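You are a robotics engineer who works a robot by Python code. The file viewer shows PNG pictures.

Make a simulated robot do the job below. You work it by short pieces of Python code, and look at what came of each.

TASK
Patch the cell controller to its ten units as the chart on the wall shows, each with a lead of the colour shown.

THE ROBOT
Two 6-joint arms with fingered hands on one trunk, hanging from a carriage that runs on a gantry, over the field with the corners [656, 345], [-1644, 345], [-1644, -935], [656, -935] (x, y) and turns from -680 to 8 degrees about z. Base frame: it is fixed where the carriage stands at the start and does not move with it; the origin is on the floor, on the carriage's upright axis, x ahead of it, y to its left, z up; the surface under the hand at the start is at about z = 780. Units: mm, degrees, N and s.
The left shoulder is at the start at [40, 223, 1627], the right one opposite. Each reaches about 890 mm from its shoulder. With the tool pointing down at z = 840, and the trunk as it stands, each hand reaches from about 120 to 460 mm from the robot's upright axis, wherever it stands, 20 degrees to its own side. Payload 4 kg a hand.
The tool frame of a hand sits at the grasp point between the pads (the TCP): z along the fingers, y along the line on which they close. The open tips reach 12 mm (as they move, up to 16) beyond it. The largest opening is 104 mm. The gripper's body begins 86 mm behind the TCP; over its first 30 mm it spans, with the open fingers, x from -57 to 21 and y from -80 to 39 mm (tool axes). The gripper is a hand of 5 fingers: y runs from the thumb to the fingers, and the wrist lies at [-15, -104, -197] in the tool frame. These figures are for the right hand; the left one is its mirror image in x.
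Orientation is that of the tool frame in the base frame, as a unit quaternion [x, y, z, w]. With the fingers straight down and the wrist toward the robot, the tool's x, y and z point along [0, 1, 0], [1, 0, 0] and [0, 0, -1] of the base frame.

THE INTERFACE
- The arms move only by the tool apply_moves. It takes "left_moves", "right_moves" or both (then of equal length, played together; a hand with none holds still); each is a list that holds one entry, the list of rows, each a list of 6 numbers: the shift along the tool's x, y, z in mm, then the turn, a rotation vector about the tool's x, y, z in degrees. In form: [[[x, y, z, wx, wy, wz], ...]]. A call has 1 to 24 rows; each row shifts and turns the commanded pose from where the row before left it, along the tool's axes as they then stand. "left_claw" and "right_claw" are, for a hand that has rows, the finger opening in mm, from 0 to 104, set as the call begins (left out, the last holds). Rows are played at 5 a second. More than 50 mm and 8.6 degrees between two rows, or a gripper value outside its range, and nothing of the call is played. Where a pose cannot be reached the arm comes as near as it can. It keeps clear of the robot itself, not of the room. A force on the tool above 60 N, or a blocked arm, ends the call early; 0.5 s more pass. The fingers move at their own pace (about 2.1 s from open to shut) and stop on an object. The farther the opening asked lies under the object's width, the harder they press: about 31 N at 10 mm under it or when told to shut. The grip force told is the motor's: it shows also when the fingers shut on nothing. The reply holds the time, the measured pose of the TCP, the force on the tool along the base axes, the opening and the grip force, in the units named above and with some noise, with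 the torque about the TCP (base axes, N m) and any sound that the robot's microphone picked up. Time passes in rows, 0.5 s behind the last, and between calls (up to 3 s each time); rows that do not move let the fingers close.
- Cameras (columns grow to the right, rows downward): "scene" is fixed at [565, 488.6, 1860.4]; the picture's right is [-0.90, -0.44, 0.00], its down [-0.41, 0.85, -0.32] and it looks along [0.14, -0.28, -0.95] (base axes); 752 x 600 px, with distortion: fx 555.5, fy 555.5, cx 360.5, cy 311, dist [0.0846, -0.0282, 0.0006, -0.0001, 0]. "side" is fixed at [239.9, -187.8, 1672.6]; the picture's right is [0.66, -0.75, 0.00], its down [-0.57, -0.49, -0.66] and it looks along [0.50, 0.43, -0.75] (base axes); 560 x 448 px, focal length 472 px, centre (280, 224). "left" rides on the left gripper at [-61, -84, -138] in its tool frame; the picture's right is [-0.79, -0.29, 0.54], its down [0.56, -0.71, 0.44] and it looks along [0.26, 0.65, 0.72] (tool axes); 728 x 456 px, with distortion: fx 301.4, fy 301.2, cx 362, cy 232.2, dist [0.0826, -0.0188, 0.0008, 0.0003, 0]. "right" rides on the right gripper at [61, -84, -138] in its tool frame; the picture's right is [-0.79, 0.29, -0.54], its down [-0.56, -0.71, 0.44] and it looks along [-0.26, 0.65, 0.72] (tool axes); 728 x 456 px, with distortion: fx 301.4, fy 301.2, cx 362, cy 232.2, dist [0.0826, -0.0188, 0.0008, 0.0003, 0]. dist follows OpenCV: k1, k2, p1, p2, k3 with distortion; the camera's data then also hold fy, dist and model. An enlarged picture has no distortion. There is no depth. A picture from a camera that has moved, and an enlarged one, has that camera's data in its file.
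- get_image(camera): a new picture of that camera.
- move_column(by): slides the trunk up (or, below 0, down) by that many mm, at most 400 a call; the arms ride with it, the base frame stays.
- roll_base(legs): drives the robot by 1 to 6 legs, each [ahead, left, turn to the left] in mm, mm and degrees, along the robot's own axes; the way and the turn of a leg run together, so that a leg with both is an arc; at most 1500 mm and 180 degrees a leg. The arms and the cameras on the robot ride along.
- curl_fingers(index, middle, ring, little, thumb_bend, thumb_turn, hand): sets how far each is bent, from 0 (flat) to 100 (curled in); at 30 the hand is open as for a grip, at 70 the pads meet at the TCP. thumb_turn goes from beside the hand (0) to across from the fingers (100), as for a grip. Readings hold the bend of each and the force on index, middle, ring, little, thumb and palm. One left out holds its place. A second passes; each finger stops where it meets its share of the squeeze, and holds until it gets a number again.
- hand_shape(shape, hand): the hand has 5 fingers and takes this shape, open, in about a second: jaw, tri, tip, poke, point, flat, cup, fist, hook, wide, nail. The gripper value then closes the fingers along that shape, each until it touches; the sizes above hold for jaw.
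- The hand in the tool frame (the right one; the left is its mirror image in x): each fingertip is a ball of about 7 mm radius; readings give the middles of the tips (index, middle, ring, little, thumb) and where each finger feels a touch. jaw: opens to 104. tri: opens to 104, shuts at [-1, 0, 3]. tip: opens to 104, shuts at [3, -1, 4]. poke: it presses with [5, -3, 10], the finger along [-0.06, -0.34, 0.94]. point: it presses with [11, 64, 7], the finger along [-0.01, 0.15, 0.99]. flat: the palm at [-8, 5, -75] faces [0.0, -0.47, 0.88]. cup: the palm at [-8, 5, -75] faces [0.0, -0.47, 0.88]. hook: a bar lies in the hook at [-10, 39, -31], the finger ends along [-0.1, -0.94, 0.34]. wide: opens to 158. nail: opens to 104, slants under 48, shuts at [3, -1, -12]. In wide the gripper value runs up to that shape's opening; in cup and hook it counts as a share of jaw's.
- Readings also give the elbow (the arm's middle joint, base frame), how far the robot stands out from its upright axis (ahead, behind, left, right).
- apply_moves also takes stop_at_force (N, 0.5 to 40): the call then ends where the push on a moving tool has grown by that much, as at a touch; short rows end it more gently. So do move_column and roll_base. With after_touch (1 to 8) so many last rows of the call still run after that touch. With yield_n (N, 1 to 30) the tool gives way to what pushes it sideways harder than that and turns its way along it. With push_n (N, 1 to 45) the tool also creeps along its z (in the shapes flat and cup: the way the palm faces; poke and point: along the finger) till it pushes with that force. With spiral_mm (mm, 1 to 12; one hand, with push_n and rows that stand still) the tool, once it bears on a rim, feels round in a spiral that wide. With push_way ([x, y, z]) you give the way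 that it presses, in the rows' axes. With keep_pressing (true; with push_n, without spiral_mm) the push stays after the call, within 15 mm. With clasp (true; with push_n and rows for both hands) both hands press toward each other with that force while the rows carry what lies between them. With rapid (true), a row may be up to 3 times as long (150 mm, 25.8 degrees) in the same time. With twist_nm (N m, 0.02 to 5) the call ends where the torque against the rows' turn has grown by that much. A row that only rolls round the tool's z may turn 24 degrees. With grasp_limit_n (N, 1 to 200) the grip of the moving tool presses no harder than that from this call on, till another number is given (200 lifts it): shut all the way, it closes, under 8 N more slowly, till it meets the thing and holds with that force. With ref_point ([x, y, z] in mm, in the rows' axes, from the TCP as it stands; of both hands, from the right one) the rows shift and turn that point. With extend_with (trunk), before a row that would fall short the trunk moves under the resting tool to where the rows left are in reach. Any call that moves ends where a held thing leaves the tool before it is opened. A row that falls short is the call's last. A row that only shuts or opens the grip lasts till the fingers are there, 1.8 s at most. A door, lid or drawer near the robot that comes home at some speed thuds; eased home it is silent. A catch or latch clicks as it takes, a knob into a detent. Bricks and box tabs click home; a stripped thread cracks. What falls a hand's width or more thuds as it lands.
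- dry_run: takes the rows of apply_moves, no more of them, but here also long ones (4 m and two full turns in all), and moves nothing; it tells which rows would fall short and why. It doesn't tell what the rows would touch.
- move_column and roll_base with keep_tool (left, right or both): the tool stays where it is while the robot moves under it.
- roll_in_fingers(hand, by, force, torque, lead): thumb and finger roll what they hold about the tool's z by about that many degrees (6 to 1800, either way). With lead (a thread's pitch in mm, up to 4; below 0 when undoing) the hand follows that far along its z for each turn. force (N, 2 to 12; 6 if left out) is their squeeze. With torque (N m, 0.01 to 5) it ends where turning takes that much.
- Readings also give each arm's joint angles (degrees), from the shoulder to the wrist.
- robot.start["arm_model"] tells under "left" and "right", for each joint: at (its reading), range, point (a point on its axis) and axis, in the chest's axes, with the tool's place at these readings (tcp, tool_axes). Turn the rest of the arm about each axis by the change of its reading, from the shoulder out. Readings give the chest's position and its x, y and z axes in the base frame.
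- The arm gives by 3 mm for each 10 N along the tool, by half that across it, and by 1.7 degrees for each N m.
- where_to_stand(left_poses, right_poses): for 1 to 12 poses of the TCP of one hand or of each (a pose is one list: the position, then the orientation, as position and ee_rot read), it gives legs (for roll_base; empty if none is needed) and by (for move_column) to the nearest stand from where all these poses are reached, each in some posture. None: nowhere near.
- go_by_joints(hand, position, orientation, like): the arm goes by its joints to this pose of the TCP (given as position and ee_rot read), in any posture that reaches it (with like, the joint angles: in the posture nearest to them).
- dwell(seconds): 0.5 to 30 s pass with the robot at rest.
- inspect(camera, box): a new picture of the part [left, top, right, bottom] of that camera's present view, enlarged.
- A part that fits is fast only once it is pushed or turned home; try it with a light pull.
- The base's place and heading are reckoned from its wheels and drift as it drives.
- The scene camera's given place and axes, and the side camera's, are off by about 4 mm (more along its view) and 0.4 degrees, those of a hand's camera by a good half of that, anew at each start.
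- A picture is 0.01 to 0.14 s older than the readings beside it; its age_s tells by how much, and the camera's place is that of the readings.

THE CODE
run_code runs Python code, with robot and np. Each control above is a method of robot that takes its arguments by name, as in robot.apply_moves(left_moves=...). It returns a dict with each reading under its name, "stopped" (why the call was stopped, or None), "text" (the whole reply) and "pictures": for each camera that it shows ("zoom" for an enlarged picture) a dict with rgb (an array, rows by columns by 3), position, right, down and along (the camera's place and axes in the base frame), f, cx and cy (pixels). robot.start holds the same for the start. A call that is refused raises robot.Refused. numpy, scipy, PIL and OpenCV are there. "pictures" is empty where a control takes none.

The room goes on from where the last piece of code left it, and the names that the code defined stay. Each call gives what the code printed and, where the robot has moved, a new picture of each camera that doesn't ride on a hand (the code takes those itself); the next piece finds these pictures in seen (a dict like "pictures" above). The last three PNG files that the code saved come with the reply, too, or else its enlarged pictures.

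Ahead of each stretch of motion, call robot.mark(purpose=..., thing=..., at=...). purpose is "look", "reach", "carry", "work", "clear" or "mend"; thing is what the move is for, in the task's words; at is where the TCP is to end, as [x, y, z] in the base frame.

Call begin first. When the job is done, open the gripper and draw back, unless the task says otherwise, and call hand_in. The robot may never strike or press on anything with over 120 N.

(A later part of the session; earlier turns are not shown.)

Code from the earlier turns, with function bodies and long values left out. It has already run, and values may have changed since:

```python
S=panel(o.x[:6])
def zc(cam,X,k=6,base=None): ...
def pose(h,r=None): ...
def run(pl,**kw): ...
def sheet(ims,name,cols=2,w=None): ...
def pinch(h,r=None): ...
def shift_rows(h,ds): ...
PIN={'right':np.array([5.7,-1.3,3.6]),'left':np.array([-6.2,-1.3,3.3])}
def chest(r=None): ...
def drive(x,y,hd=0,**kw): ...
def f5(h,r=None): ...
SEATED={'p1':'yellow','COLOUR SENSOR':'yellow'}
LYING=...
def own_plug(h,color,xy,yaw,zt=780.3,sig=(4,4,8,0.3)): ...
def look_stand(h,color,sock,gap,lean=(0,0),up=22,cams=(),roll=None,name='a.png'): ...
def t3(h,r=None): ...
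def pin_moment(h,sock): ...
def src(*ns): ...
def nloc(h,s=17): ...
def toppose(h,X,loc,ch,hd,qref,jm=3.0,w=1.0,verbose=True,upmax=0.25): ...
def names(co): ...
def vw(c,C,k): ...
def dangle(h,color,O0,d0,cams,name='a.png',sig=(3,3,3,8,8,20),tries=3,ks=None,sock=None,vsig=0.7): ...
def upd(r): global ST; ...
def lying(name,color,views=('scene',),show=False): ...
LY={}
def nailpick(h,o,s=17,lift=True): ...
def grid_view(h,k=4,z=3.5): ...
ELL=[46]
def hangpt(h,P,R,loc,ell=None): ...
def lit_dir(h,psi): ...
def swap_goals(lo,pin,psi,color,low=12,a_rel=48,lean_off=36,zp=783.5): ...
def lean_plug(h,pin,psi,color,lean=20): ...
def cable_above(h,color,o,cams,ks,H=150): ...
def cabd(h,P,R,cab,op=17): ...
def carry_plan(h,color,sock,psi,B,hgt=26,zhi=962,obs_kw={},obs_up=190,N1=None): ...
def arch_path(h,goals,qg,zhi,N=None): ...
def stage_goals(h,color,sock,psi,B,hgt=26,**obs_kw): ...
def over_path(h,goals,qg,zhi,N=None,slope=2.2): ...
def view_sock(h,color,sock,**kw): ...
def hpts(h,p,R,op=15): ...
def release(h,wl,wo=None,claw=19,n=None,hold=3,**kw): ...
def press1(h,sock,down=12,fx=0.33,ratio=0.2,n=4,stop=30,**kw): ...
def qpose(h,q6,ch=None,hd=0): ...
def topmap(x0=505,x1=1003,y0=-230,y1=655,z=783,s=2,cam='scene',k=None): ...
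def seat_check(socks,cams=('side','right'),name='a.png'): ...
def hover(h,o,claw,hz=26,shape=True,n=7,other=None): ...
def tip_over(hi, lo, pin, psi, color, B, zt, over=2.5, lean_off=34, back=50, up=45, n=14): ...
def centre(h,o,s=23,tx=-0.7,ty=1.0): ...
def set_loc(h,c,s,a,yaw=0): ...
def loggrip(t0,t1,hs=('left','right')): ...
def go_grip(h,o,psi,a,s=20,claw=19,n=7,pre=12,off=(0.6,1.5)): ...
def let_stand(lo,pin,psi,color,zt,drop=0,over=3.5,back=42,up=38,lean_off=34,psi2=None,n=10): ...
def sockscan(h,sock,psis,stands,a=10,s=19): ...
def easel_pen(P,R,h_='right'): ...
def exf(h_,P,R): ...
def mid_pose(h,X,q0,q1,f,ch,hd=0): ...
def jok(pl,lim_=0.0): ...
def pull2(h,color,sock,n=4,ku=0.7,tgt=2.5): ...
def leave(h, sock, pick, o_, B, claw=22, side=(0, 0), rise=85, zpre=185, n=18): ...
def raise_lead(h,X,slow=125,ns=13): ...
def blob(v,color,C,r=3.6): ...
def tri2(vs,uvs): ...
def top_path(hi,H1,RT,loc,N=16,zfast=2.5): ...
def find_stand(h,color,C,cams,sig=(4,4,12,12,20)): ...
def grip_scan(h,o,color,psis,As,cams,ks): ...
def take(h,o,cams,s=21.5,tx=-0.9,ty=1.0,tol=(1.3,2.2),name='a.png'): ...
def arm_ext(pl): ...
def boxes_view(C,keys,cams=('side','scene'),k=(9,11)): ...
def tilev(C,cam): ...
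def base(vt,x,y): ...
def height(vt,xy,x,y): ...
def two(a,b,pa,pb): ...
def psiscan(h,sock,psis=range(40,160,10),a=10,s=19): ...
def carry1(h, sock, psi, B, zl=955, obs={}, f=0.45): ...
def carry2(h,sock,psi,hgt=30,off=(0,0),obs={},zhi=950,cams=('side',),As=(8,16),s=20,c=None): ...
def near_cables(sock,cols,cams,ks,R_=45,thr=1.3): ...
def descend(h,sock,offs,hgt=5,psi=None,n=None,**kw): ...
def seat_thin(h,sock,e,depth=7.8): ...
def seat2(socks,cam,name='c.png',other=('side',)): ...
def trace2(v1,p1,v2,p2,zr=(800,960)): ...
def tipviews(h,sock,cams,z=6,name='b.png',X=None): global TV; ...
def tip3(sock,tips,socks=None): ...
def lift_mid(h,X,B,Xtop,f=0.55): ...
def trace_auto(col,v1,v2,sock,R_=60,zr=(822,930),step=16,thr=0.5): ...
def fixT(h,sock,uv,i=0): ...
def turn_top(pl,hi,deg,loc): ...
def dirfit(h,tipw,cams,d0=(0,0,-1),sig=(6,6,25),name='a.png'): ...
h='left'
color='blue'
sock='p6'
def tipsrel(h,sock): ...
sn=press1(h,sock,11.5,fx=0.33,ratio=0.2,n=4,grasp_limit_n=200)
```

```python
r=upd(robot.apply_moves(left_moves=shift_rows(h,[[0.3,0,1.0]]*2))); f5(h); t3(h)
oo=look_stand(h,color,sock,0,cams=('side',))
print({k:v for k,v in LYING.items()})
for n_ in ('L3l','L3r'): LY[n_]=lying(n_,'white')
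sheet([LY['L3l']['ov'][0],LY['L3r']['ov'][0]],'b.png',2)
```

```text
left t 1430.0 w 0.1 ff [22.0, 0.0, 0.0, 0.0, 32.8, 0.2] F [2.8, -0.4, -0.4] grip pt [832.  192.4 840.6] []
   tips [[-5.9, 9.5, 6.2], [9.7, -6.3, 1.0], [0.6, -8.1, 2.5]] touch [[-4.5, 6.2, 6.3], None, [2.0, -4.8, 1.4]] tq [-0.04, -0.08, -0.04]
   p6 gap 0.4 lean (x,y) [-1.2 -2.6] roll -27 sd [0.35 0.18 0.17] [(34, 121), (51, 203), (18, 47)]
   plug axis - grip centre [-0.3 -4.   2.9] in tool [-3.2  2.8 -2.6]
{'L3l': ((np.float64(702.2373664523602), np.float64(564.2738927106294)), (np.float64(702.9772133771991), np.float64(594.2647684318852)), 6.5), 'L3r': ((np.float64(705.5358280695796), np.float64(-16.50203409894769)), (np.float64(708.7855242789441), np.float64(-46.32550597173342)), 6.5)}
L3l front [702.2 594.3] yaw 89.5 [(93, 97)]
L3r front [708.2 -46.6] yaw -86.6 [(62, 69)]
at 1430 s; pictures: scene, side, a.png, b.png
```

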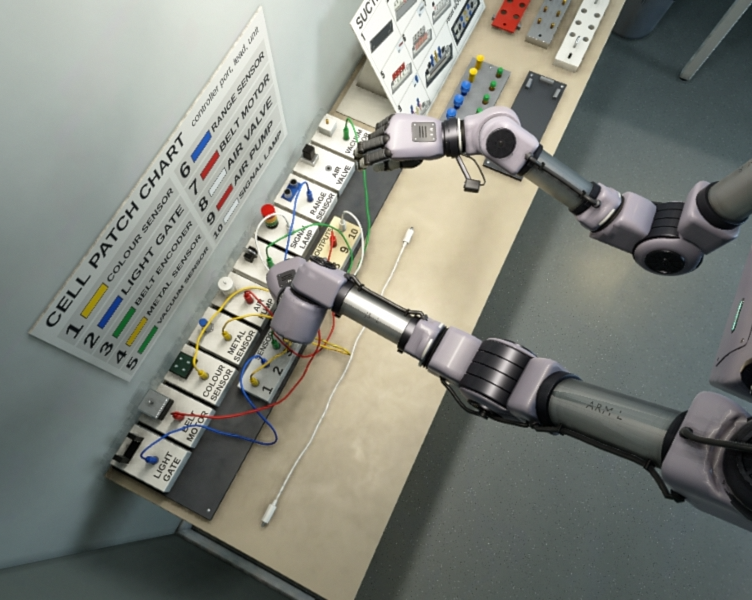

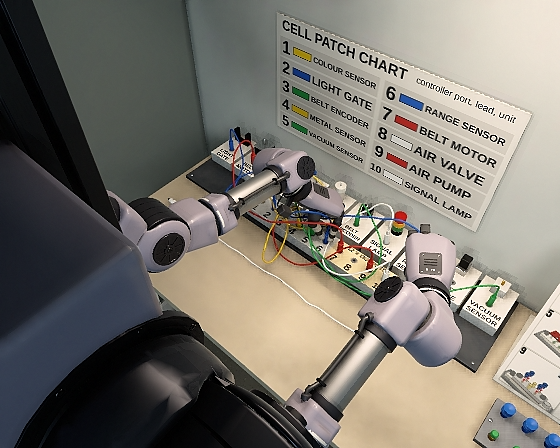

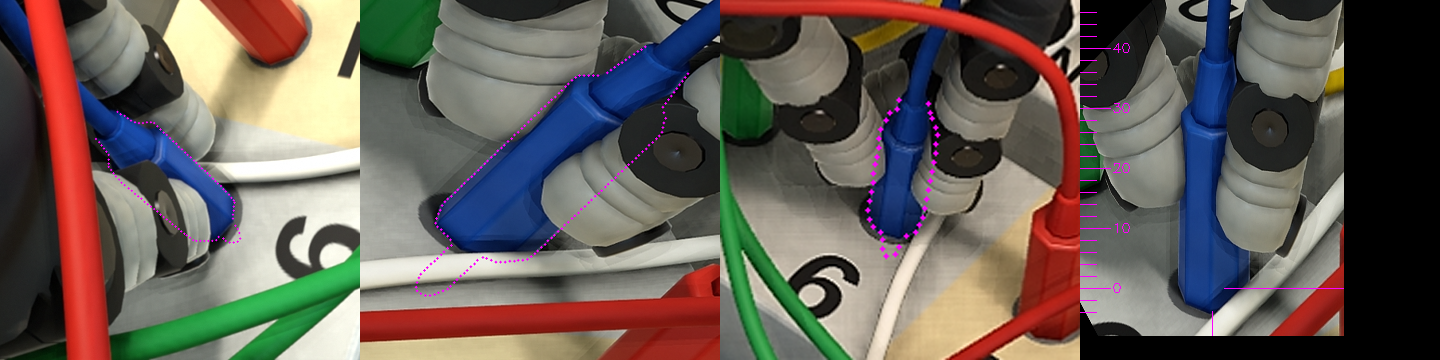

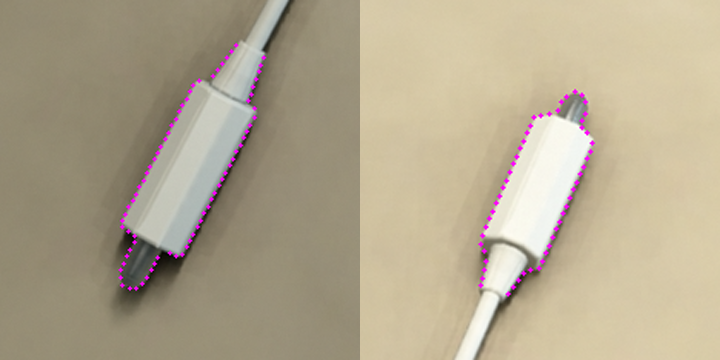

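```python
r=upd(robot.apply_moves(left_moves=shift_rows(h,[[0.6,-0.5,1.5]]*2))); f5(h); t3(h)
oo=look_stand(h,color,sock,0,cams=('side',))
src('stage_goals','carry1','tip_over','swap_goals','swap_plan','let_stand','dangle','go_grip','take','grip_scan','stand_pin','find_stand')
```

```text
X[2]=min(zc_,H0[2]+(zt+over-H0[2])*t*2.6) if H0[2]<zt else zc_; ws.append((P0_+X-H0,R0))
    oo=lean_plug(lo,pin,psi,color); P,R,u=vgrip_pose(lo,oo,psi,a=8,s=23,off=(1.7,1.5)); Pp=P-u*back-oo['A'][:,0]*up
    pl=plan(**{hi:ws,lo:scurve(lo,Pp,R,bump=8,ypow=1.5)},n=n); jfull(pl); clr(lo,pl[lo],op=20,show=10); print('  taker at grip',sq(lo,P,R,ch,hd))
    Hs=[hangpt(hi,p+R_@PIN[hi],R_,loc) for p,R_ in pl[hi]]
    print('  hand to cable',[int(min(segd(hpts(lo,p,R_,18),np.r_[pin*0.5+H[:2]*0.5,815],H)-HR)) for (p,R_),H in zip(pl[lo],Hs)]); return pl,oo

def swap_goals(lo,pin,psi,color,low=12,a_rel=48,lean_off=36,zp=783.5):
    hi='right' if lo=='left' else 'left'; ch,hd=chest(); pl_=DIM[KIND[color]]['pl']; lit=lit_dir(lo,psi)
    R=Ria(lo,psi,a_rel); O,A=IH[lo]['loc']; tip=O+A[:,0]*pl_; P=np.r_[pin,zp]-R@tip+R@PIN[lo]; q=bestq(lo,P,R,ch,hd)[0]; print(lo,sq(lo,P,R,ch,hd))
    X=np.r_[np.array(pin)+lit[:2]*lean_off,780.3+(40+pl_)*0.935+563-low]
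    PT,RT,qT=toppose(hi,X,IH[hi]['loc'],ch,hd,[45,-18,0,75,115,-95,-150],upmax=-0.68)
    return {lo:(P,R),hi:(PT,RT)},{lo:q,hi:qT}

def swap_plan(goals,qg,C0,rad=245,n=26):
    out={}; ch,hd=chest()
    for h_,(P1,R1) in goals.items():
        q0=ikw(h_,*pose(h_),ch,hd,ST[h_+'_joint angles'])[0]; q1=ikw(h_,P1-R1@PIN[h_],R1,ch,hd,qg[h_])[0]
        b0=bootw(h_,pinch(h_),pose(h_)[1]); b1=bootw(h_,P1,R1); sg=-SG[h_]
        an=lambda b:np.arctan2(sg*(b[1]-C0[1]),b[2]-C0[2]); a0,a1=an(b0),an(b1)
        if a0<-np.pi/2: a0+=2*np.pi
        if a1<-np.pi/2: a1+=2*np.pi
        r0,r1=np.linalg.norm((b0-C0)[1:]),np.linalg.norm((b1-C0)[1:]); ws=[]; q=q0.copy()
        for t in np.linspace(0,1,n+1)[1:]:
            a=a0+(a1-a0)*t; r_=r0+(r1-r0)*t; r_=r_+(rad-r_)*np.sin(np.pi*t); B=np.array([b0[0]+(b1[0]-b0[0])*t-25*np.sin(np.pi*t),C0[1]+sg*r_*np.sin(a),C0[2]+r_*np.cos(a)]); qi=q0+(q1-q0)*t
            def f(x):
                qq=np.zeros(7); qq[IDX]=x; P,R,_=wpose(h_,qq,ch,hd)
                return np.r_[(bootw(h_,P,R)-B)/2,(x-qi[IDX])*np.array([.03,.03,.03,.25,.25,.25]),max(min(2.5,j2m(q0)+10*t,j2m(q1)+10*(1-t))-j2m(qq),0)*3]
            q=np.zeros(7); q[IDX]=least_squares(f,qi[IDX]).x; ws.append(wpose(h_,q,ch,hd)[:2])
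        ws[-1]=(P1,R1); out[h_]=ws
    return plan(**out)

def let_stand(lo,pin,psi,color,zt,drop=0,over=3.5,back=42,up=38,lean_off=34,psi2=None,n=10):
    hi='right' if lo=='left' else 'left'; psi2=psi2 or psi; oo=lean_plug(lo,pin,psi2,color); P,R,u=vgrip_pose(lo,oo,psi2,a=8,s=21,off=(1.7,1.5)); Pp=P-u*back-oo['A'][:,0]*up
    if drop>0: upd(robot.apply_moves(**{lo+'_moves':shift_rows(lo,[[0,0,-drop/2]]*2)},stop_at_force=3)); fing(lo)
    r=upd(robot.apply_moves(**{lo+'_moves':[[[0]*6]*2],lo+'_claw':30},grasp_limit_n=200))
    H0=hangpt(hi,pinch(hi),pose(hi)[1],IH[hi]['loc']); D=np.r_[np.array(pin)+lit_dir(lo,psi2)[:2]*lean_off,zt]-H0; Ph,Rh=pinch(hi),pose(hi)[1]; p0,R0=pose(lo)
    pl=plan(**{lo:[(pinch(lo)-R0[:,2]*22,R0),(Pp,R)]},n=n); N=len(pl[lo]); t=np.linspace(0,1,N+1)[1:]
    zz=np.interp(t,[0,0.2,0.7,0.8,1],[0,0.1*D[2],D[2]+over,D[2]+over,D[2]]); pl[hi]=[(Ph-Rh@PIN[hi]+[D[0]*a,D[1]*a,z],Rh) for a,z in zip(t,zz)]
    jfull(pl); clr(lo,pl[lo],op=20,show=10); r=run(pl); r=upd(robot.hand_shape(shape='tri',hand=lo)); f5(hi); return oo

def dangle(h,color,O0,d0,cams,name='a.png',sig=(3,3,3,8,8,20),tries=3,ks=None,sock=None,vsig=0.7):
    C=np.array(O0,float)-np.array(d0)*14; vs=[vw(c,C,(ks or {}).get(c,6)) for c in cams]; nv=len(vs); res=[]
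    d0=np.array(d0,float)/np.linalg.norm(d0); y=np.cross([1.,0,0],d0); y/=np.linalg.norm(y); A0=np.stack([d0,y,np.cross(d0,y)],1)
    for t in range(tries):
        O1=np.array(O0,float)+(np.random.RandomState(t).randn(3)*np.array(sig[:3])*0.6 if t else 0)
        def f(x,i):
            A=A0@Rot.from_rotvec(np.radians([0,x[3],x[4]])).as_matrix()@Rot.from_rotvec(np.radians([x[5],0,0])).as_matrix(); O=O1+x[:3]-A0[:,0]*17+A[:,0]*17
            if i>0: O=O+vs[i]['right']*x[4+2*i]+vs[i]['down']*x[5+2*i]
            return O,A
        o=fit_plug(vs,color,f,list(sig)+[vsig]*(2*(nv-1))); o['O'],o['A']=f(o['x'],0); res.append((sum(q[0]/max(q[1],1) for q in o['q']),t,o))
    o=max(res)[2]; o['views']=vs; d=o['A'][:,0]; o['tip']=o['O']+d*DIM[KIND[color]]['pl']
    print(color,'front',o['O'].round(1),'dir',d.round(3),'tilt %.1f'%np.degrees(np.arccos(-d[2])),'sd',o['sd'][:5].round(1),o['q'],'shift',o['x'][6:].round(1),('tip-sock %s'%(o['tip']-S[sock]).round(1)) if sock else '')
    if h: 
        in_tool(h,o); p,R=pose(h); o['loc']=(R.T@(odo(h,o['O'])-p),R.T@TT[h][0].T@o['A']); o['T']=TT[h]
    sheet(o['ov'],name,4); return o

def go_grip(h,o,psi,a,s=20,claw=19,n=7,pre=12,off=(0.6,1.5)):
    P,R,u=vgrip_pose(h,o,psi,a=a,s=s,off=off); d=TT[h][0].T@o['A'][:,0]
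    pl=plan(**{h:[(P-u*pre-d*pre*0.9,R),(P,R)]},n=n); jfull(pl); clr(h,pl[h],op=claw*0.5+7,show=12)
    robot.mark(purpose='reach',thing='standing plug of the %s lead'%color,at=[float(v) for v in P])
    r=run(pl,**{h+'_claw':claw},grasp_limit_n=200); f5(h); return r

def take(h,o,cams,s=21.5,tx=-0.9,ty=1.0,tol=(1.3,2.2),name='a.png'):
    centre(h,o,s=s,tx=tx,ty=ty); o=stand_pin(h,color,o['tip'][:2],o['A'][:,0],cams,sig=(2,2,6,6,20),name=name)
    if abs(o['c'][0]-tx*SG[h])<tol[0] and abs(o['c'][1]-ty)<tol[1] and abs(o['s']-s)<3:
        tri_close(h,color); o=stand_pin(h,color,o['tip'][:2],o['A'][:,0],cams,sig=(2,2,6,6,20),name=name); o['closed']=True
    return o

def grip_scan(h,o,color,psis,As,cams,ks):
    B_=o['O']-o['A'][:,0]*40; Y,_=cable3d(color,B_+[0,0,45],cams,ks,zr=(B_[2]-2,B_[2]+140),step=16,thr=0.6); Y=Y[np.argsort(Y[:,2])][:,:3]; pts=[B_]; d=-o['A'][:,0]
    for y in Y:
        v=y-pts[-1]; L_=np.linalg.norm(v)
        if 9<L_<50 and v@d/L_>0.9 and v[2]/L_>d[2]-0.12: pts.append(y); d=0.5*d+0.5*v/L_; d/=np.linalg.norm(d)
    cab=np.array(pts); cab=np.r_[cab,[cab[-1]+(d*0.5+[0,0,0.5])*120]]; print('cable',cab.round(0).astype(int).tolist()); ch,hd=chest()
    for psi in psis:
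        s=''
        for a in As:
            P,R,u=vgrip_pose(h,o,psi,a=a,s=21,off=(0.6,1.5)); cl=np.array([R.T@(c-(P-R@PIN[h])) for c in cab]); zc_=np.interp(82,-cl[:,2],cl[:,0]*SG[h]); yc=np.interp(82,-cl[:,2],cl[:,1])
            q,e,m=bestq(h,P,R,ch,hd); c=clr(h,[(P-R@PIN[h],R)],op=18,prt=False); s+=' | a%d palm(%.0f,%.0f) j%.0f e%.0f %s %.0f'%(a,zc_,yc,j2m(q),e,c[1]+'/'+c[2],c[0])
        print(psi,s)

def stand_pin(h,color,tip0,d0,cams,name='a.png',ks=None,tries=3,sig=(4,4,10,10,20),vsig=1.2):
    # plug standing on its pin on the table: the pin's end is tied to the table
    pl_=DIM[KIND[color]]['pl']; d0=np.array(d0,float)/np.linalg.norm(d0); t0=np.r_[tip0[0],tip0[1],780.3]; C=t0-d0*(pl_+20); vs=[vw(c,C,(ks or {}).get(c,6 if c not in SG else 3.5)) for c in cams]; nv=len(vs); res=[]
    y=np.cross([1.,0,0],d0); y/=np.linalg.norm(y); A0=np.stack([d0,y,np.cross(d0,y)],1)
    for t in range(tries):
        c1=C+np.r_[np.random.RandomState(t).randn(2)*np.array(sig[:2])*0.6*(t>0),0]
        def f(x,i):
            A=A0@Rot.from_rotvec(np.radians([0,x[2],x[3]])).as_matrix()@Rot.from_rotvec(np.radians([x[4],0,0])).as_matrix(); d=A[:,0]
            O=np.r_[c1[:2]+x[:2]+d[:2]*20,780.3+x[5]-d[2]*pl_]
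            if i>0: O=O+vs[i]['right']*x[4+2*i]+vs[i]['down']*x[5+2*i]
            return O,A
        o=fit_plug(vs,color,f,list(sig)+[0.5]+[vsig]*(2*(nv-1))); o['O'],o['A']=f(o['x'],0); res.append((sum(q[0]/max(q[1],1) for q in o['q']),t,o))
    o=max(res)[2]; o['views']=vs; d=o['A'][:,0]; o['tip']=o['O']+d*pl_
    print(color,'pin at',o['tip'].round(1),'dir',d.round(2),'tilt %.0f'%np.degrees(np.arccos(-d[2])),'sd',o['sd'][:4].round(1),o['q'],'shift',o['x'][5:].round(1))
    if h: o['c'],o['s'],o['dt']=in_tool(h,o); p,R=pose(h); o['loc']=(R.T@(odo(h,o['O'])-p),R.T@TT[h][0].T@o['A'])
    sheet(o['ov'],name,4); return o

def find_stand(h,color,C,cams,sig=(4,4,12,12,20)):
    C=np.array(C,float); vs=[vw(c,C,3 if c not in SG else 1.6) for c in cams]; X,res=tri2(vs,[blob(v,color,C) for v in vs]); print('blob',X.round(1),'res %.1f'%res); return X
at 1431 s; pictures: scene, side, a.png
```

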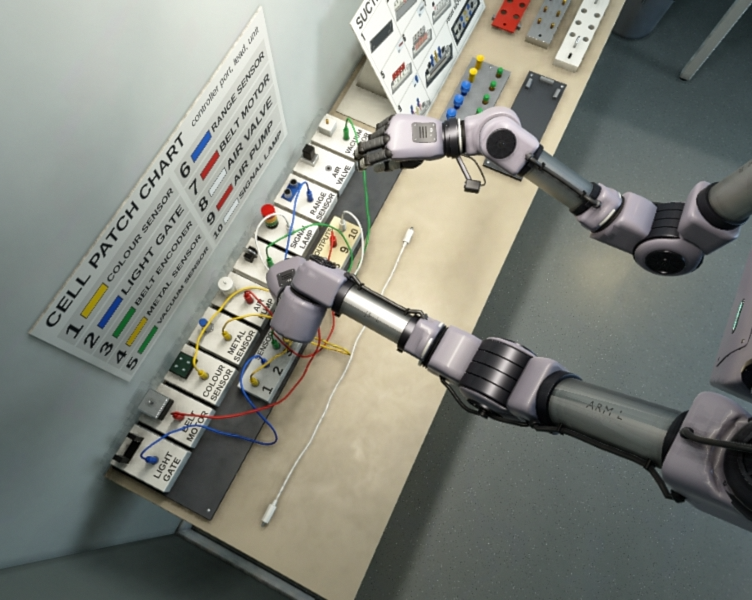

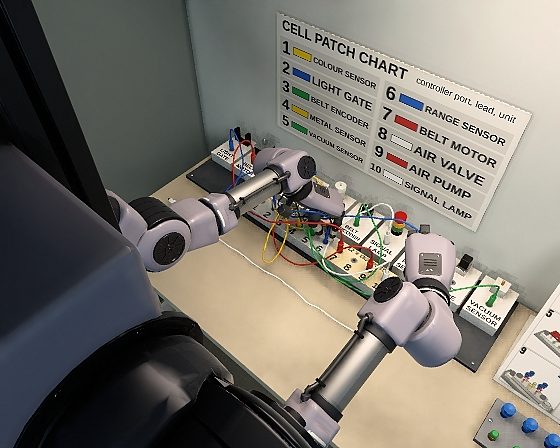

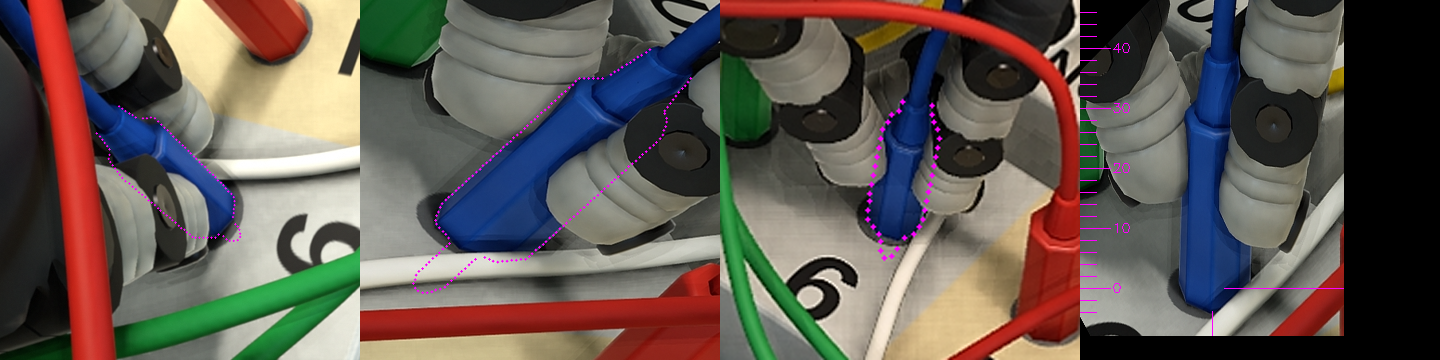

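```python
f5(h); t3(h); print(oo['x'].round(1))
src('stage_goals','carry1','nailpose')
import inspect
```

```text
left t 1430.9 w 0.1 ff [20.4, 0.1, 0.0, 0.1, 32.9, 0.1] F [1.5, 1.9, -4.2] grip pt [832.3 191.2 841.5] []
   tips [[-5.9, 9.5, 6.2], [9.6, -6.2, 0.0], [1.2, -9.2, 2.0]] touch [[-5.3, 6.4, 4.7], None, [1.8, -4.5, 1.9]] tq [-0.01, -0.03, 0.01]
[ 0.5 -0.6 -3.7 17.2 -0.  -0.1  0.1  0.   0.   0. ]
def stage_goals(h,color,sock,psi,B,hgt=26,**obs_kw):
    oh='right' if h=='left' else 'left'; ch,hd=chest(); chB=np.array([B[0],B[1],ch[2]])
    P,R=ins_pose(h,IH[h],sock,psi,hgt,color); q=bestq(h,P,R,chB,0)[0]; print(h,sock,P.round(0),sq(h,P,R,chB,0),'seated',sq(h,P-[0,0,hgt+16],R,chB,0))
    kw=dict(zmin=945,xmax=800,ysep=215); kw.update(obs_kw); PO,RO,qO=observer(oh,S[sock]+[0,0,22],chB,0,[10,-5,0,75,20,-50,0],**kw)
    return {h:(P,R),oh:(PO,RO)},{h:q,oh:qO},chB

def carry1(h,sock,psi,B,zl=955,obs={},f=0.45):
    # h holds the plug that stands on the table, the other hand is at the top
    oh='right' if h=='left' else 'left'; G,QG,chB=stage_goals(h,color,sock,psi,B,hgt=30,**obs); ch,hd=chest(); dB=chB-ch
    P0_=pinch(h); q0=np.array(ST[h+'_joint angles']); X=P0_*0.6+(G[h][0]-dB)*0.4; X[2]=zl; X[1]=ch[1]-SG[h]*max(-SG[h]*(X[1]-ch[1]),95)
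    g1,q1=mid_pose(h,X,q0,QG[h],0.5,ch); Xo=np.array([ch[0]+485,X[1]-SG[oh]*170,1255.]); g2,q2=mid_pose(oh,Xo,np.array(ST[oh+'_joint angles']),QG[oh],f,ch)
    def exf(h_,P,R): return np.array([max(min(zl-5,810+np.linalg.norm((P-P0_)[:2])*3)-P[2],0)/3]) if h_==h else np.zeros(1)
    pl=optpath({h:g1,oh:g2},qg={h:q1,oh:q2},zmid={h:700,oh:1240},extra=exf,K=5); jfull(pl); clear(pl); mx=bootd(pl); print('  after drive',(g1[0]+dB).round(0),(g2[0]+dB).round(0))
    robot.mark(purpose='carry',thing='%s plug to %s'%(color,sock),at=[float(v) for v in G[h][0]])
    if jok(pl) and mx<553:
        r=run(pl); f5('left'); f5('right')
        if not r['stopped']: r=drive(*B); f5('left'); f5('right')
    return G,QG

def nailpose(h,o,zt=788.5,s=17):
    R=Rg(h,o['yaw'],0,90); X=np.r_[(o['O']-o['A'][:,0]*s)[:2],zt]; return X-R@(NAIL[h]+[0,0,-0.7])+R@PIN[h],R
at 1431 s; pictures: none, as the robot has not moved
```

```python
SEATED['p6']='blue'
B=(203,196)
pl,Pn=leave('left','p6','right',LY['L3r'],B,side=(4,-2),rise=105); print(jok(pl))
v1=zc('scene',np.array([735,270,790.]),4); v2=zc('side',np.array([735,270,790.]),4); sheet([v1,v2],'a.png',2)
```

```text
pick [708. -28. 772.] [  4  -4  76  -2 -41  -3] e0 j7
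  left 21 rows; end q [-16.  11. 128.  36. -76.  -6.] j2 margin 2.6 err 0.0 min|q6| 59 max joint step 8 row max 28 mm 2.3 deg
  right 21 rows; end q [  6.  -7. 109.  -4. -76.  -5.] j2 margin 2.1 err 0.0 min|q6| 41 max joint step 4 row max 9 mm 2.5 deg
  left lowest 834 lowest over panel 834 max x 898 y 152..447
  right lowest 950 lowest over panel 979 max x 826 y -200..-6
  hands apart 183; pinch distance max 452
   left clear: p7/iDIP 7 @0
   right clear: >25
   left [[826, 186, 842], [828, 185, 853], [831, 183, 926], [794, 198, 964], [731, 223, 973], [668, 249, 966], [606, 273, 951]]
   right [[798, -27, 986], [786, -46, 988], [775, -66, 987], [763, -83, 983], [752, -96, 977], [740, -106, 970], [729, -122, 962]]
True
at 1431 s; pictures: a.png
```

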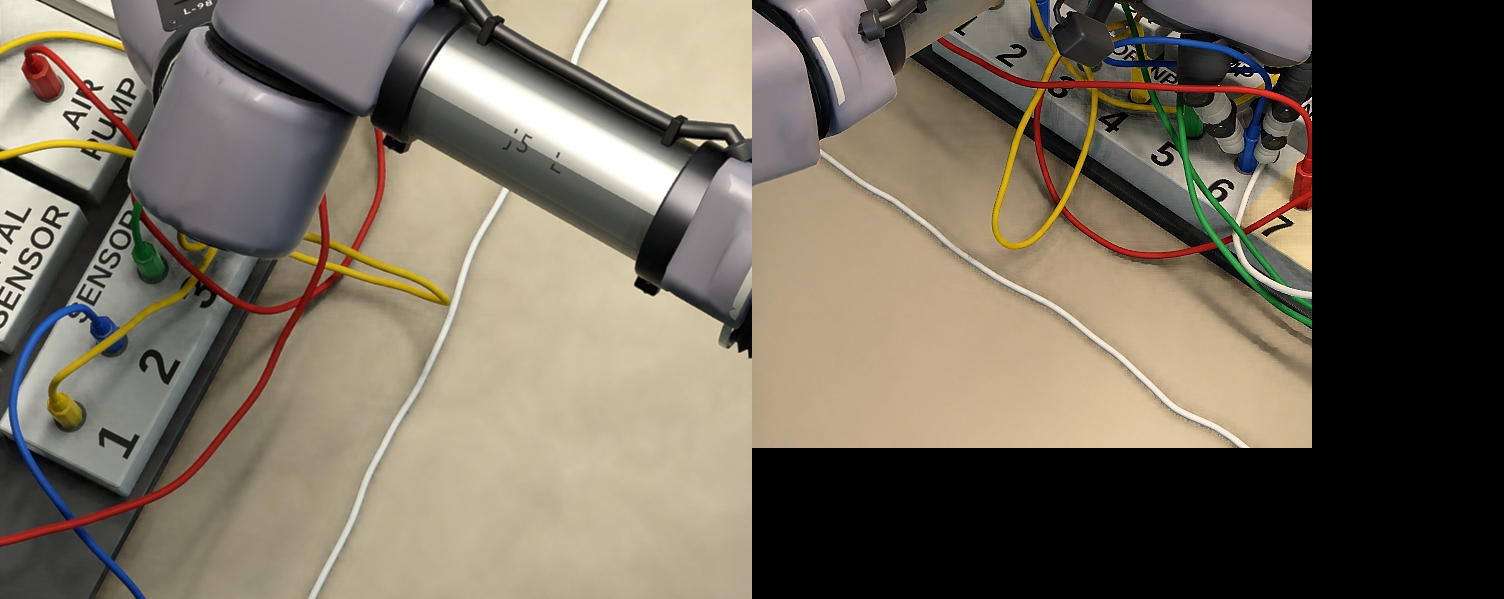

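```python
robot.mark(purpose='clear',thing='let go of the blue plug in port 6',at=[float(v) for v in pl['left'][8][0]])
print([(p+R@PIN['left']).round(0).astype(int).tolist() for p,R in pl['left']][:11])
r=run({k:v[:9] for k,v in pl.items()},left_claw=22); f5('left')
sheet([zc('side',S['p6']+[0,0,70],4),zc('scene',S['p6']+[0,0,70],4)],'a.png',2)
```

```text
[[826, 186, 842], [826, 186, 842], [826, 186, 842], [828, 185, 853], [829, 184, 876], [830, 184, 900], [831, 183, 926], [831, 183, 946], [819, 188, 956], [794, 198, 964], [773, 206, 969]]
  left t 1433.7 w 23.1 ff [0.0, 0.0, 0.0, 0.0, 0.0, 0.1] F [0.9, 0.5, -0.1] grip pt [827.1 194.  960.1] []
at 1434 s; pictures: scene, side, a.png
```

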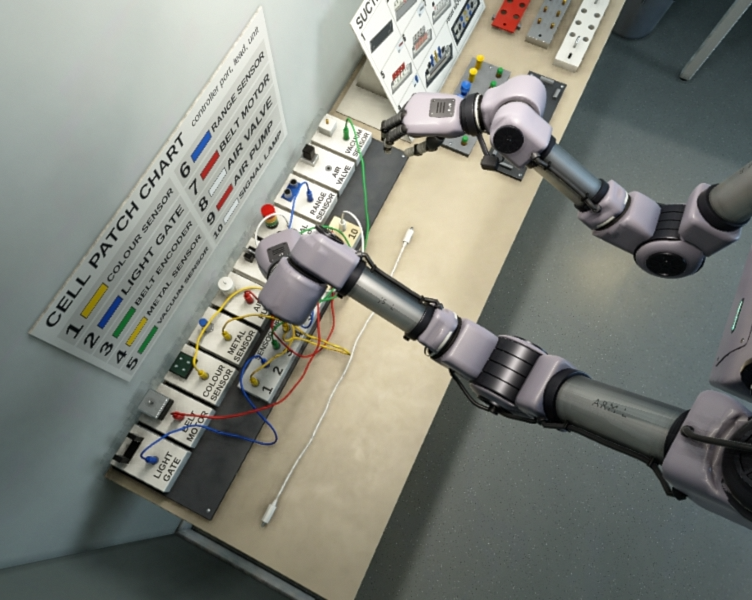

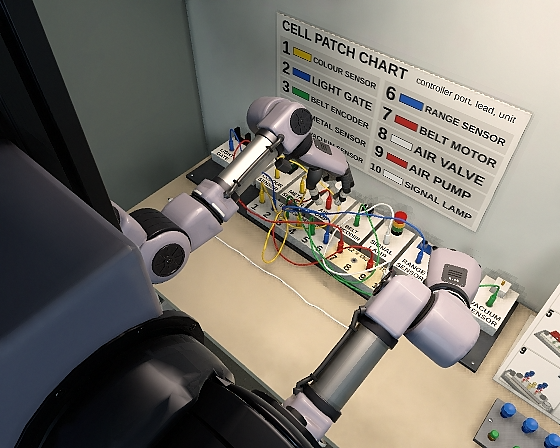

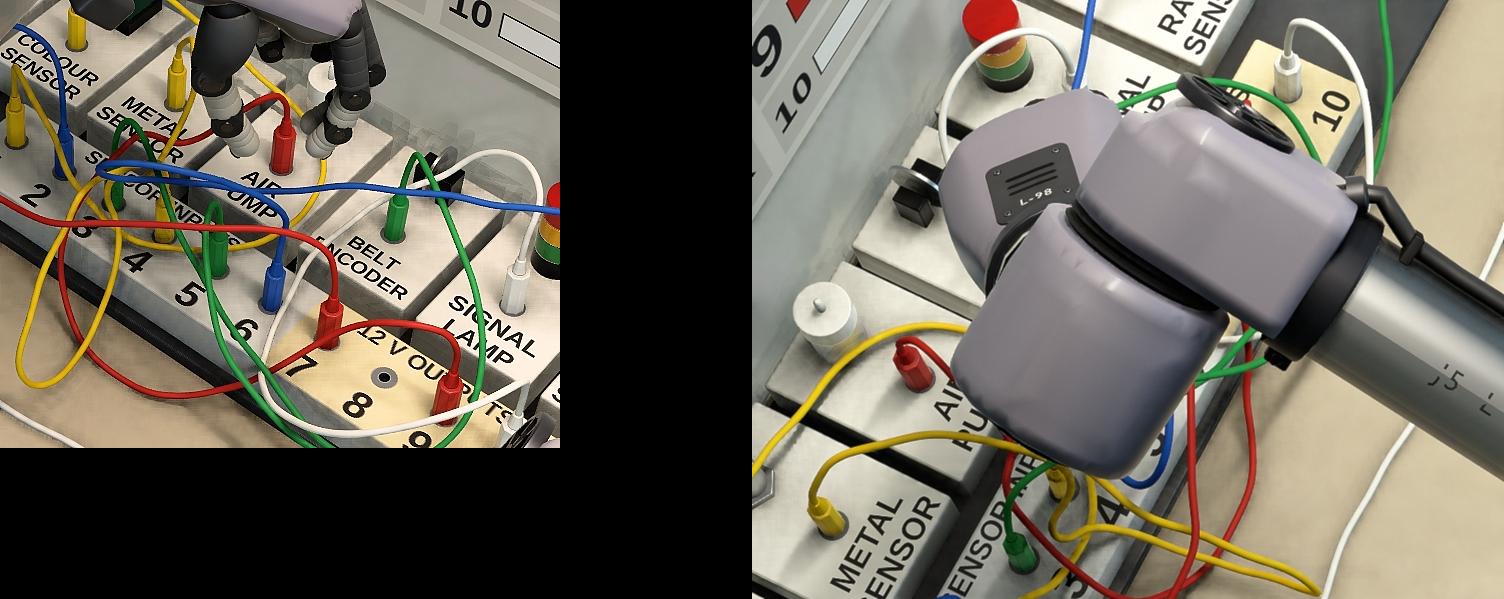

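```python
HOLD=set(); color='white'
robot.mark(purpose='reach',thing='right plug of the white lead',at=[float(v) for v in Pn])
r=run({k:v[9:] for k,v in pl.items()}); print(r['stopped'])
r=drive(*B); print(chest())
o=LY['L3r']; hover('right',o,23)
oo=own_plug('right','white',o['O'][:2],o['yaw']); sheet(oo['ov'],'a.png',2)
```

```text
None
(array([ 202.4,  196.7, 1393.4]), -0.06875490241335828)
  right 7 rows; end q [  4.  -5.  82.  -2. -46.  -4.] j2 margin 4.5 err 0.0 min|q6| 46 max joint step 5 row max 26 mm 0.0 deg
  right bend [72.0, 93.0, 95.0, 96.0, 50.0, 100.0] tips [7.9, 17.7, -12.4] [-0.2, -21.8, -13.2] ff 0.0 0.0 w 26.4 grip 1.7 F [0.1, 0.6, -0.6] touch [] tipsw [[727.8, -27.9, 816.2], [688.9, -38.3, 815.8]] 
right own view: front [708.33 -45.95 787.27] mid [707.29 -28.99] yaw -86.5 sd [0.19 0.14 0.19 0.28] [(127, 184)]
at 1441 s; pictures: scene, side, a.png
```

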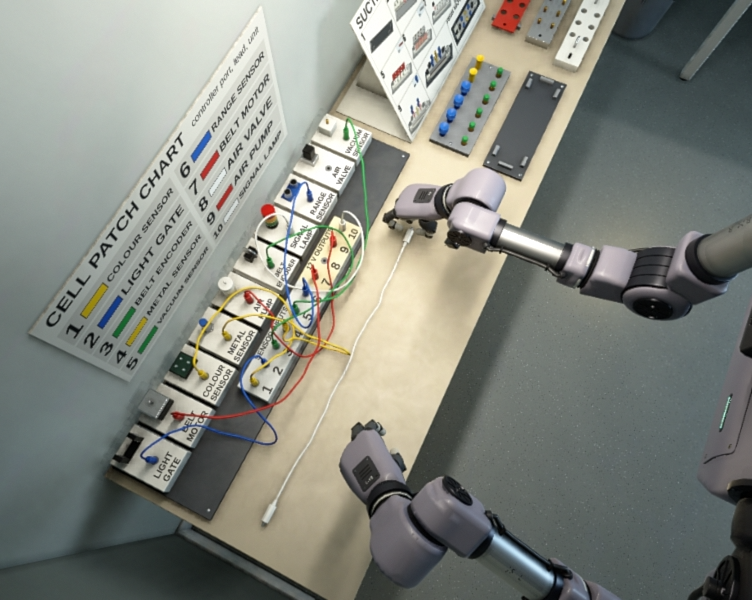

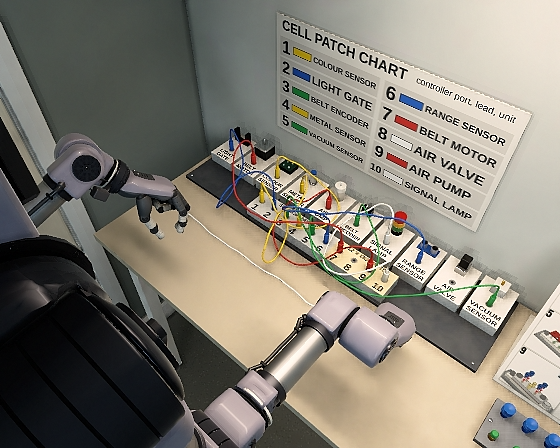

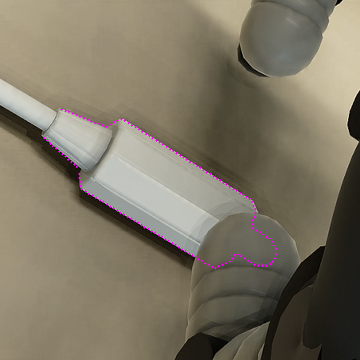

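```python
robot.mark(purpose='reach',thing='right plug of the white lead',at=[707.,-29.,775.])
r=nailpick('right',oo)
sheet([zc('right',pinch('right')+[0,0,14],3),zc('scene',pinch('right')+[0,0,14],6)],'a.png',2)
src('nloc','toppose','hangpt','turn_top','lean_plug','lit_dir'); print(ELL)
```

```text
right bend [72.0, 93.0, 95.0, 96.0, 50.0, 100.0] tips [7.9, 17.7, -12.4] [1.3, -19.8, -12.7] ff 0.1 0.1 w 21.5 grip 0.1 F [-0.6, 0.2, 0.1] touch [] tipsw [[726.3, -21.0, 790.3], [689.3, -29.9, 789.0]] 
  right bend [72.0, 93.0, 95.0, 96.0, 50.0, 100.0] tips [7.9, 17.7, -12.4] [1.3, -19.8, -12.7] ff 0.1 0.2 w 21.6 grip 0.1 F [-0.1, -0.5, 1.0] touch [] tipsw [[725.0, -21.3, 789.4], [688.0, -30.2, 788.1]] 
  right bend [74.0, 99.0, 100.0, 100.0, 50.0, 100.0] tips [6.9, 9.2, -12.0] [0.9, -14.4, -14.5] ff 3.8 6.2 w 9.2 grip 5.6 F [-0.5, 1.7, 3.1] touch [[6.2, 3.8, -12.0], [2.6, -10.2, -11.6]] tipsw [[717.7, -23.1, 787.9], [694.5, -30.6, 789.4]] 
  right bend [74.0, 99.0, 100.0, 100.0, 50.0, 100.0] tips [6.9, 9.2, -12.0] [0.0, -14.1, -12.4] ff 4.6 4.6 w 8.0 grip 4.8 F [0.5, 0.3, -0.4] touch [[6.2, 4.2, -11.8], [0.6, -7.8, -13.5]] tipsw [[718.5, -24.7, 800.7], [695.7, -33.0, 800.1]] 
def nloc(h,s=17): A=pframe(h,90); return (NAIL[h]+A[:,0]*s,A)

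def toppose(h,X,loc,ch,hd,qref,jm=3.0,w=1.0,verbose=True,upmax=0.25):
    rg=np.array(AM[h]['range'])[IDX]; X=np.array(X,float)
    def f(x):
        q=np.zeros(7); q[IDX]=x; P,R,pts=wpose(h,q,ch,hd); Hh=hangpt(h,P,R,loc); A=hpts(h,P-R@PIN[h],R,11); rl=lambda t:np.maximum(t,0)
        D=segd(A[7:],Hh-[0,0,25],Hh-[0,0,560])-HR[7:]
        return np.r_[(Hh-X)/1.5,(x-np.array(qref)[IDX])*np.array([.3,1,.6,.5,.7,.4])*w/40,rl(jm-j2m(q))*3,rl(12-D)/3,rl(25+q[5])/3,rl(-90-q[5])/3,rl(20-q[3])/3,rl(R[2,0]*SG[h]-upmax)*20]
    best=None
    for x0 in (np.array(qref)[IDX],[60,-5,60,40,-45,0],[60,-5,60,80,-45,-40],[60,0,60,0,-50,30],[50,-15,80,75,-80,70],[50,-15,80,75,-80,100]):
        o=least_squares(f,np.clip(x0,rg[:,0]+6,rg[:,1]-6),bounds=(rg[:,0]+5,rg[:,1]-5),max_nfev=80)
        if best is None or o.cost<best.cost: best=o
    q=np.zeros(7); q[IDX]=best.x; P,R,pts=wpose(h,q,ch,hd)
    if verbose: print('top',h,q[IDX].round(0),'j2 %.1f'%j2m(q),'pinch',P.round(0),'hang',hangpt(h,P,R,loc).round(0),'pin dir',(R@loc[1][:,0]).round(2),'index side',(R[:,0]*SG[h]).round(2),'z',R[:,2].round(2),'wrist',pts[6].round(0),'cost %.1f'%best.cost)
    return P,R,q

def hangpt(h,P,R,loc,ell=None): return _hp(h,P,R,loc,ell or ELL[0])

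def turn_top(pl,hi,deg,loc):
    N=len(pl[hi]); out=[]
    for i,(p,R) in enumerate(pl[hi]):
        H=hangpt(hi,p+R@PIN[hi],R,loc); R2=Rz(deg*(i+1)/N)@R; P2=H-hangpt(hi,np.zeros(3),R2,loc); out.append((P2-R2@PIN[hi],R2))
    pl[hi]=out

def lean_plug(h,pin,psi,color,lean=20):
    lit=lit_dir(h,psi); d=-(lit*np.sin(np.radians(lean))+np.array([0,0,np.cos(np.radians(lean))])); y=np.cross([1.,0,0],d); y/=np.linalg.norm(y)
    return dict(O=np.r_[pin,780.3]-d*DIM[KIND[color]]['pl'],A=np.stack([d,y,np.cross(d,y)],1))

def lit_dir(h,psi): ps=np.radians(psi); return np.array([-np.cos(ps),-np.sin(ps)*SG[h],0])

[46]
at 1447 s; pictures: scene, side, a.png
```

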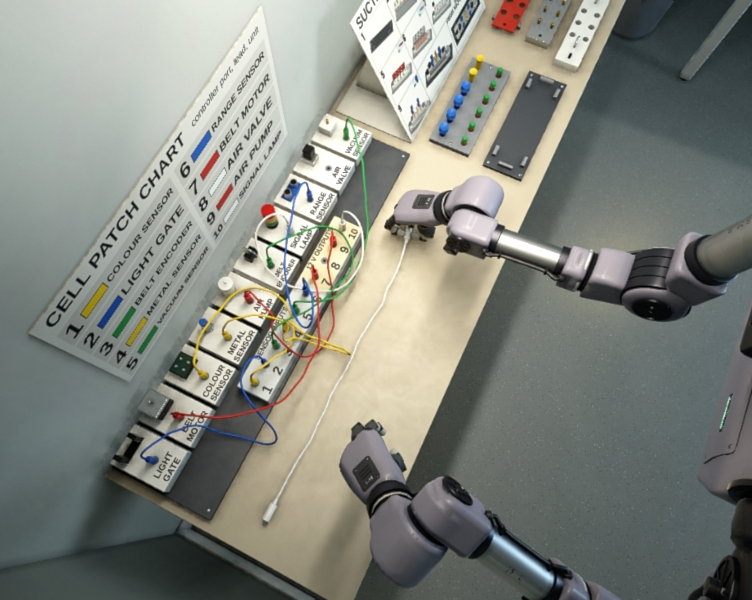

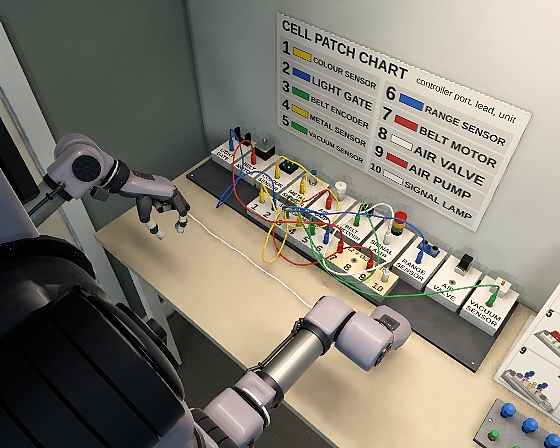

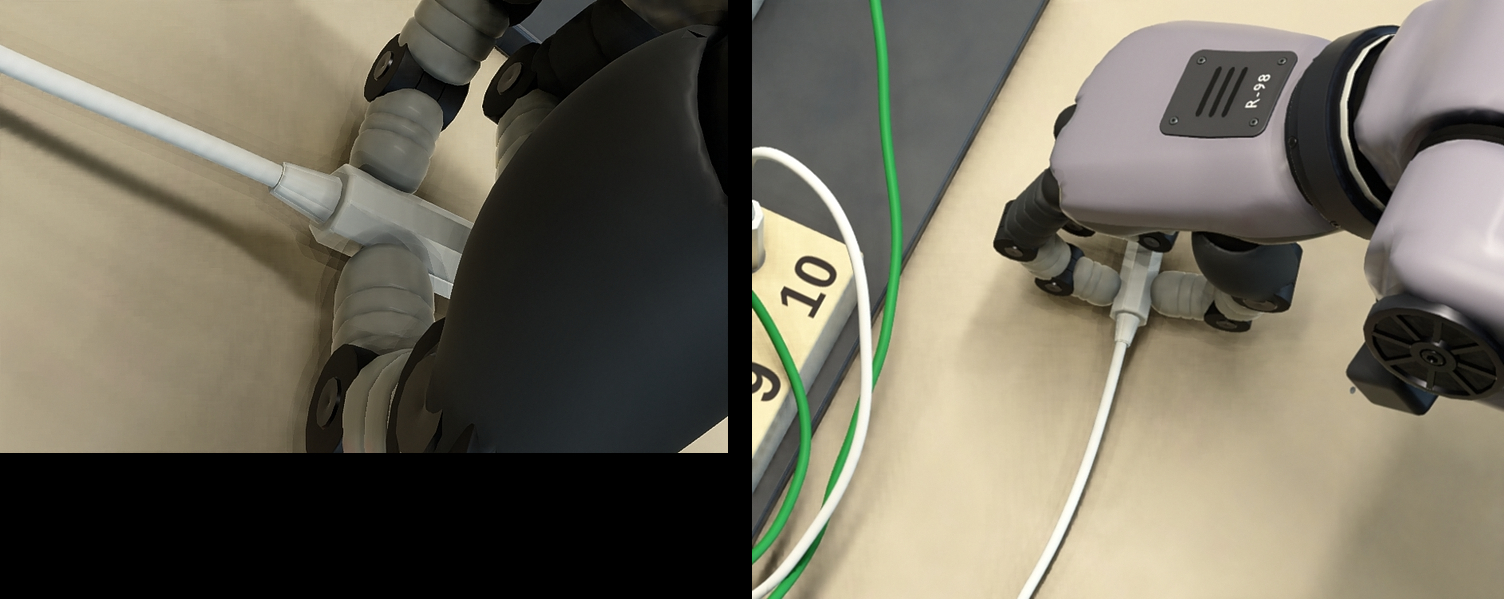

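```python
for k in ('L3l','L3r'): LYING.pop(k,None)
ELL[0]=22; h='right'; color='white'
p,R=pose(h); O,A=nloc(h); o_=dangle(None,'white',p+R@O,R@A[:,0],('right','scene'),sig=(4,4,3,6,6,20),ks={'right':3}); print((R.T@(o_['O']-p)).round(1),(R.T@o_['A'][:,0]).round(2),O,A[:,0])
ch,hd=chest()
PT,RT,qT=toppose(h,[ch[0]+478,ch[1]+30,1368],nloc(h),ch,hd,[56,-18,0,83,74,-78,-27])
```

```text
white front [712.6 -45.2 805.2] dir [ 0.22 -0.97 -0.  ] tilt 89.9 sd [0.6 0.3 0.9 0.6 1.1] [(65, 142), (43, 68)] shift [0.6 0.4] 
[-13.1   2.2 -16.9] [-0.99  0.16  0.  ] [-13.  -2. -12.] [-1. -0.  0.]
top right [ 44.  -7.  96.  89. -88. -25.] j2 13.5 pinch [ 733.  244. 1338.] hang [ 681.  227. 1368.] pin dir [ 0.97  0.07 -0.25] index side [-0.97 -0.07  0.25] z [-0.19  0.84 -0.5 ] wrist [ 770.   76. 1354.] cost 0.1
at 1447 s; pictures: a.png
```

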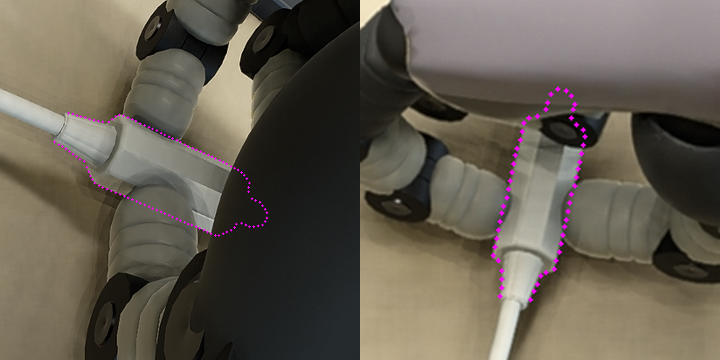

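```python
raise_lead('right',[ch[0]+478,ch[1]+30,1368],slow=140,ns=16)
C=np.array([660,255,810.]); sheet([zc('side',C,3),zc('scene',C,3),vw('left',C,1.6)],'a.png',2)
```

```text
top right [ 44.  -7.  96.  89. -88. -25.] j2 13.5 pinch [ 733.  244. 1338.] hang [ 681.  227. 1368.] pin dir [ 0.97  0.07 -0.25] index side [-0.97 -0.07  0.25] z [-0.19  0.84 -0.5 ] wrist [ 770.   76. 1354.] cost 0.1
  right 31 rows; end q [ 44.  -7.  96.  89. -88. -25.] j2 margin 6.5 err 0.0 min|q6| 46 max joint step 8 row max 37 mm 7.1 deg
  right bend [74.0, 99.0, 100.0, 100.0, 50.0, 100.0] tips [6.9, 9.2, -12.0] [0.3, -13.4, -13.1] ff 4.9 5.0 w 8.1 grip 5.6 F [0.5, 0.4, -0.3] touch [[5.4, 5.0, -12.4], [1.0, -8.8, -13.7]] tipsw [[737.0, 236.6, 1354.4], [739.5, 224.1, 1334.6]] 
hang [ 680.8  227.2 1367.2]
at 1455 s; pictures: scene, side, a.png
```

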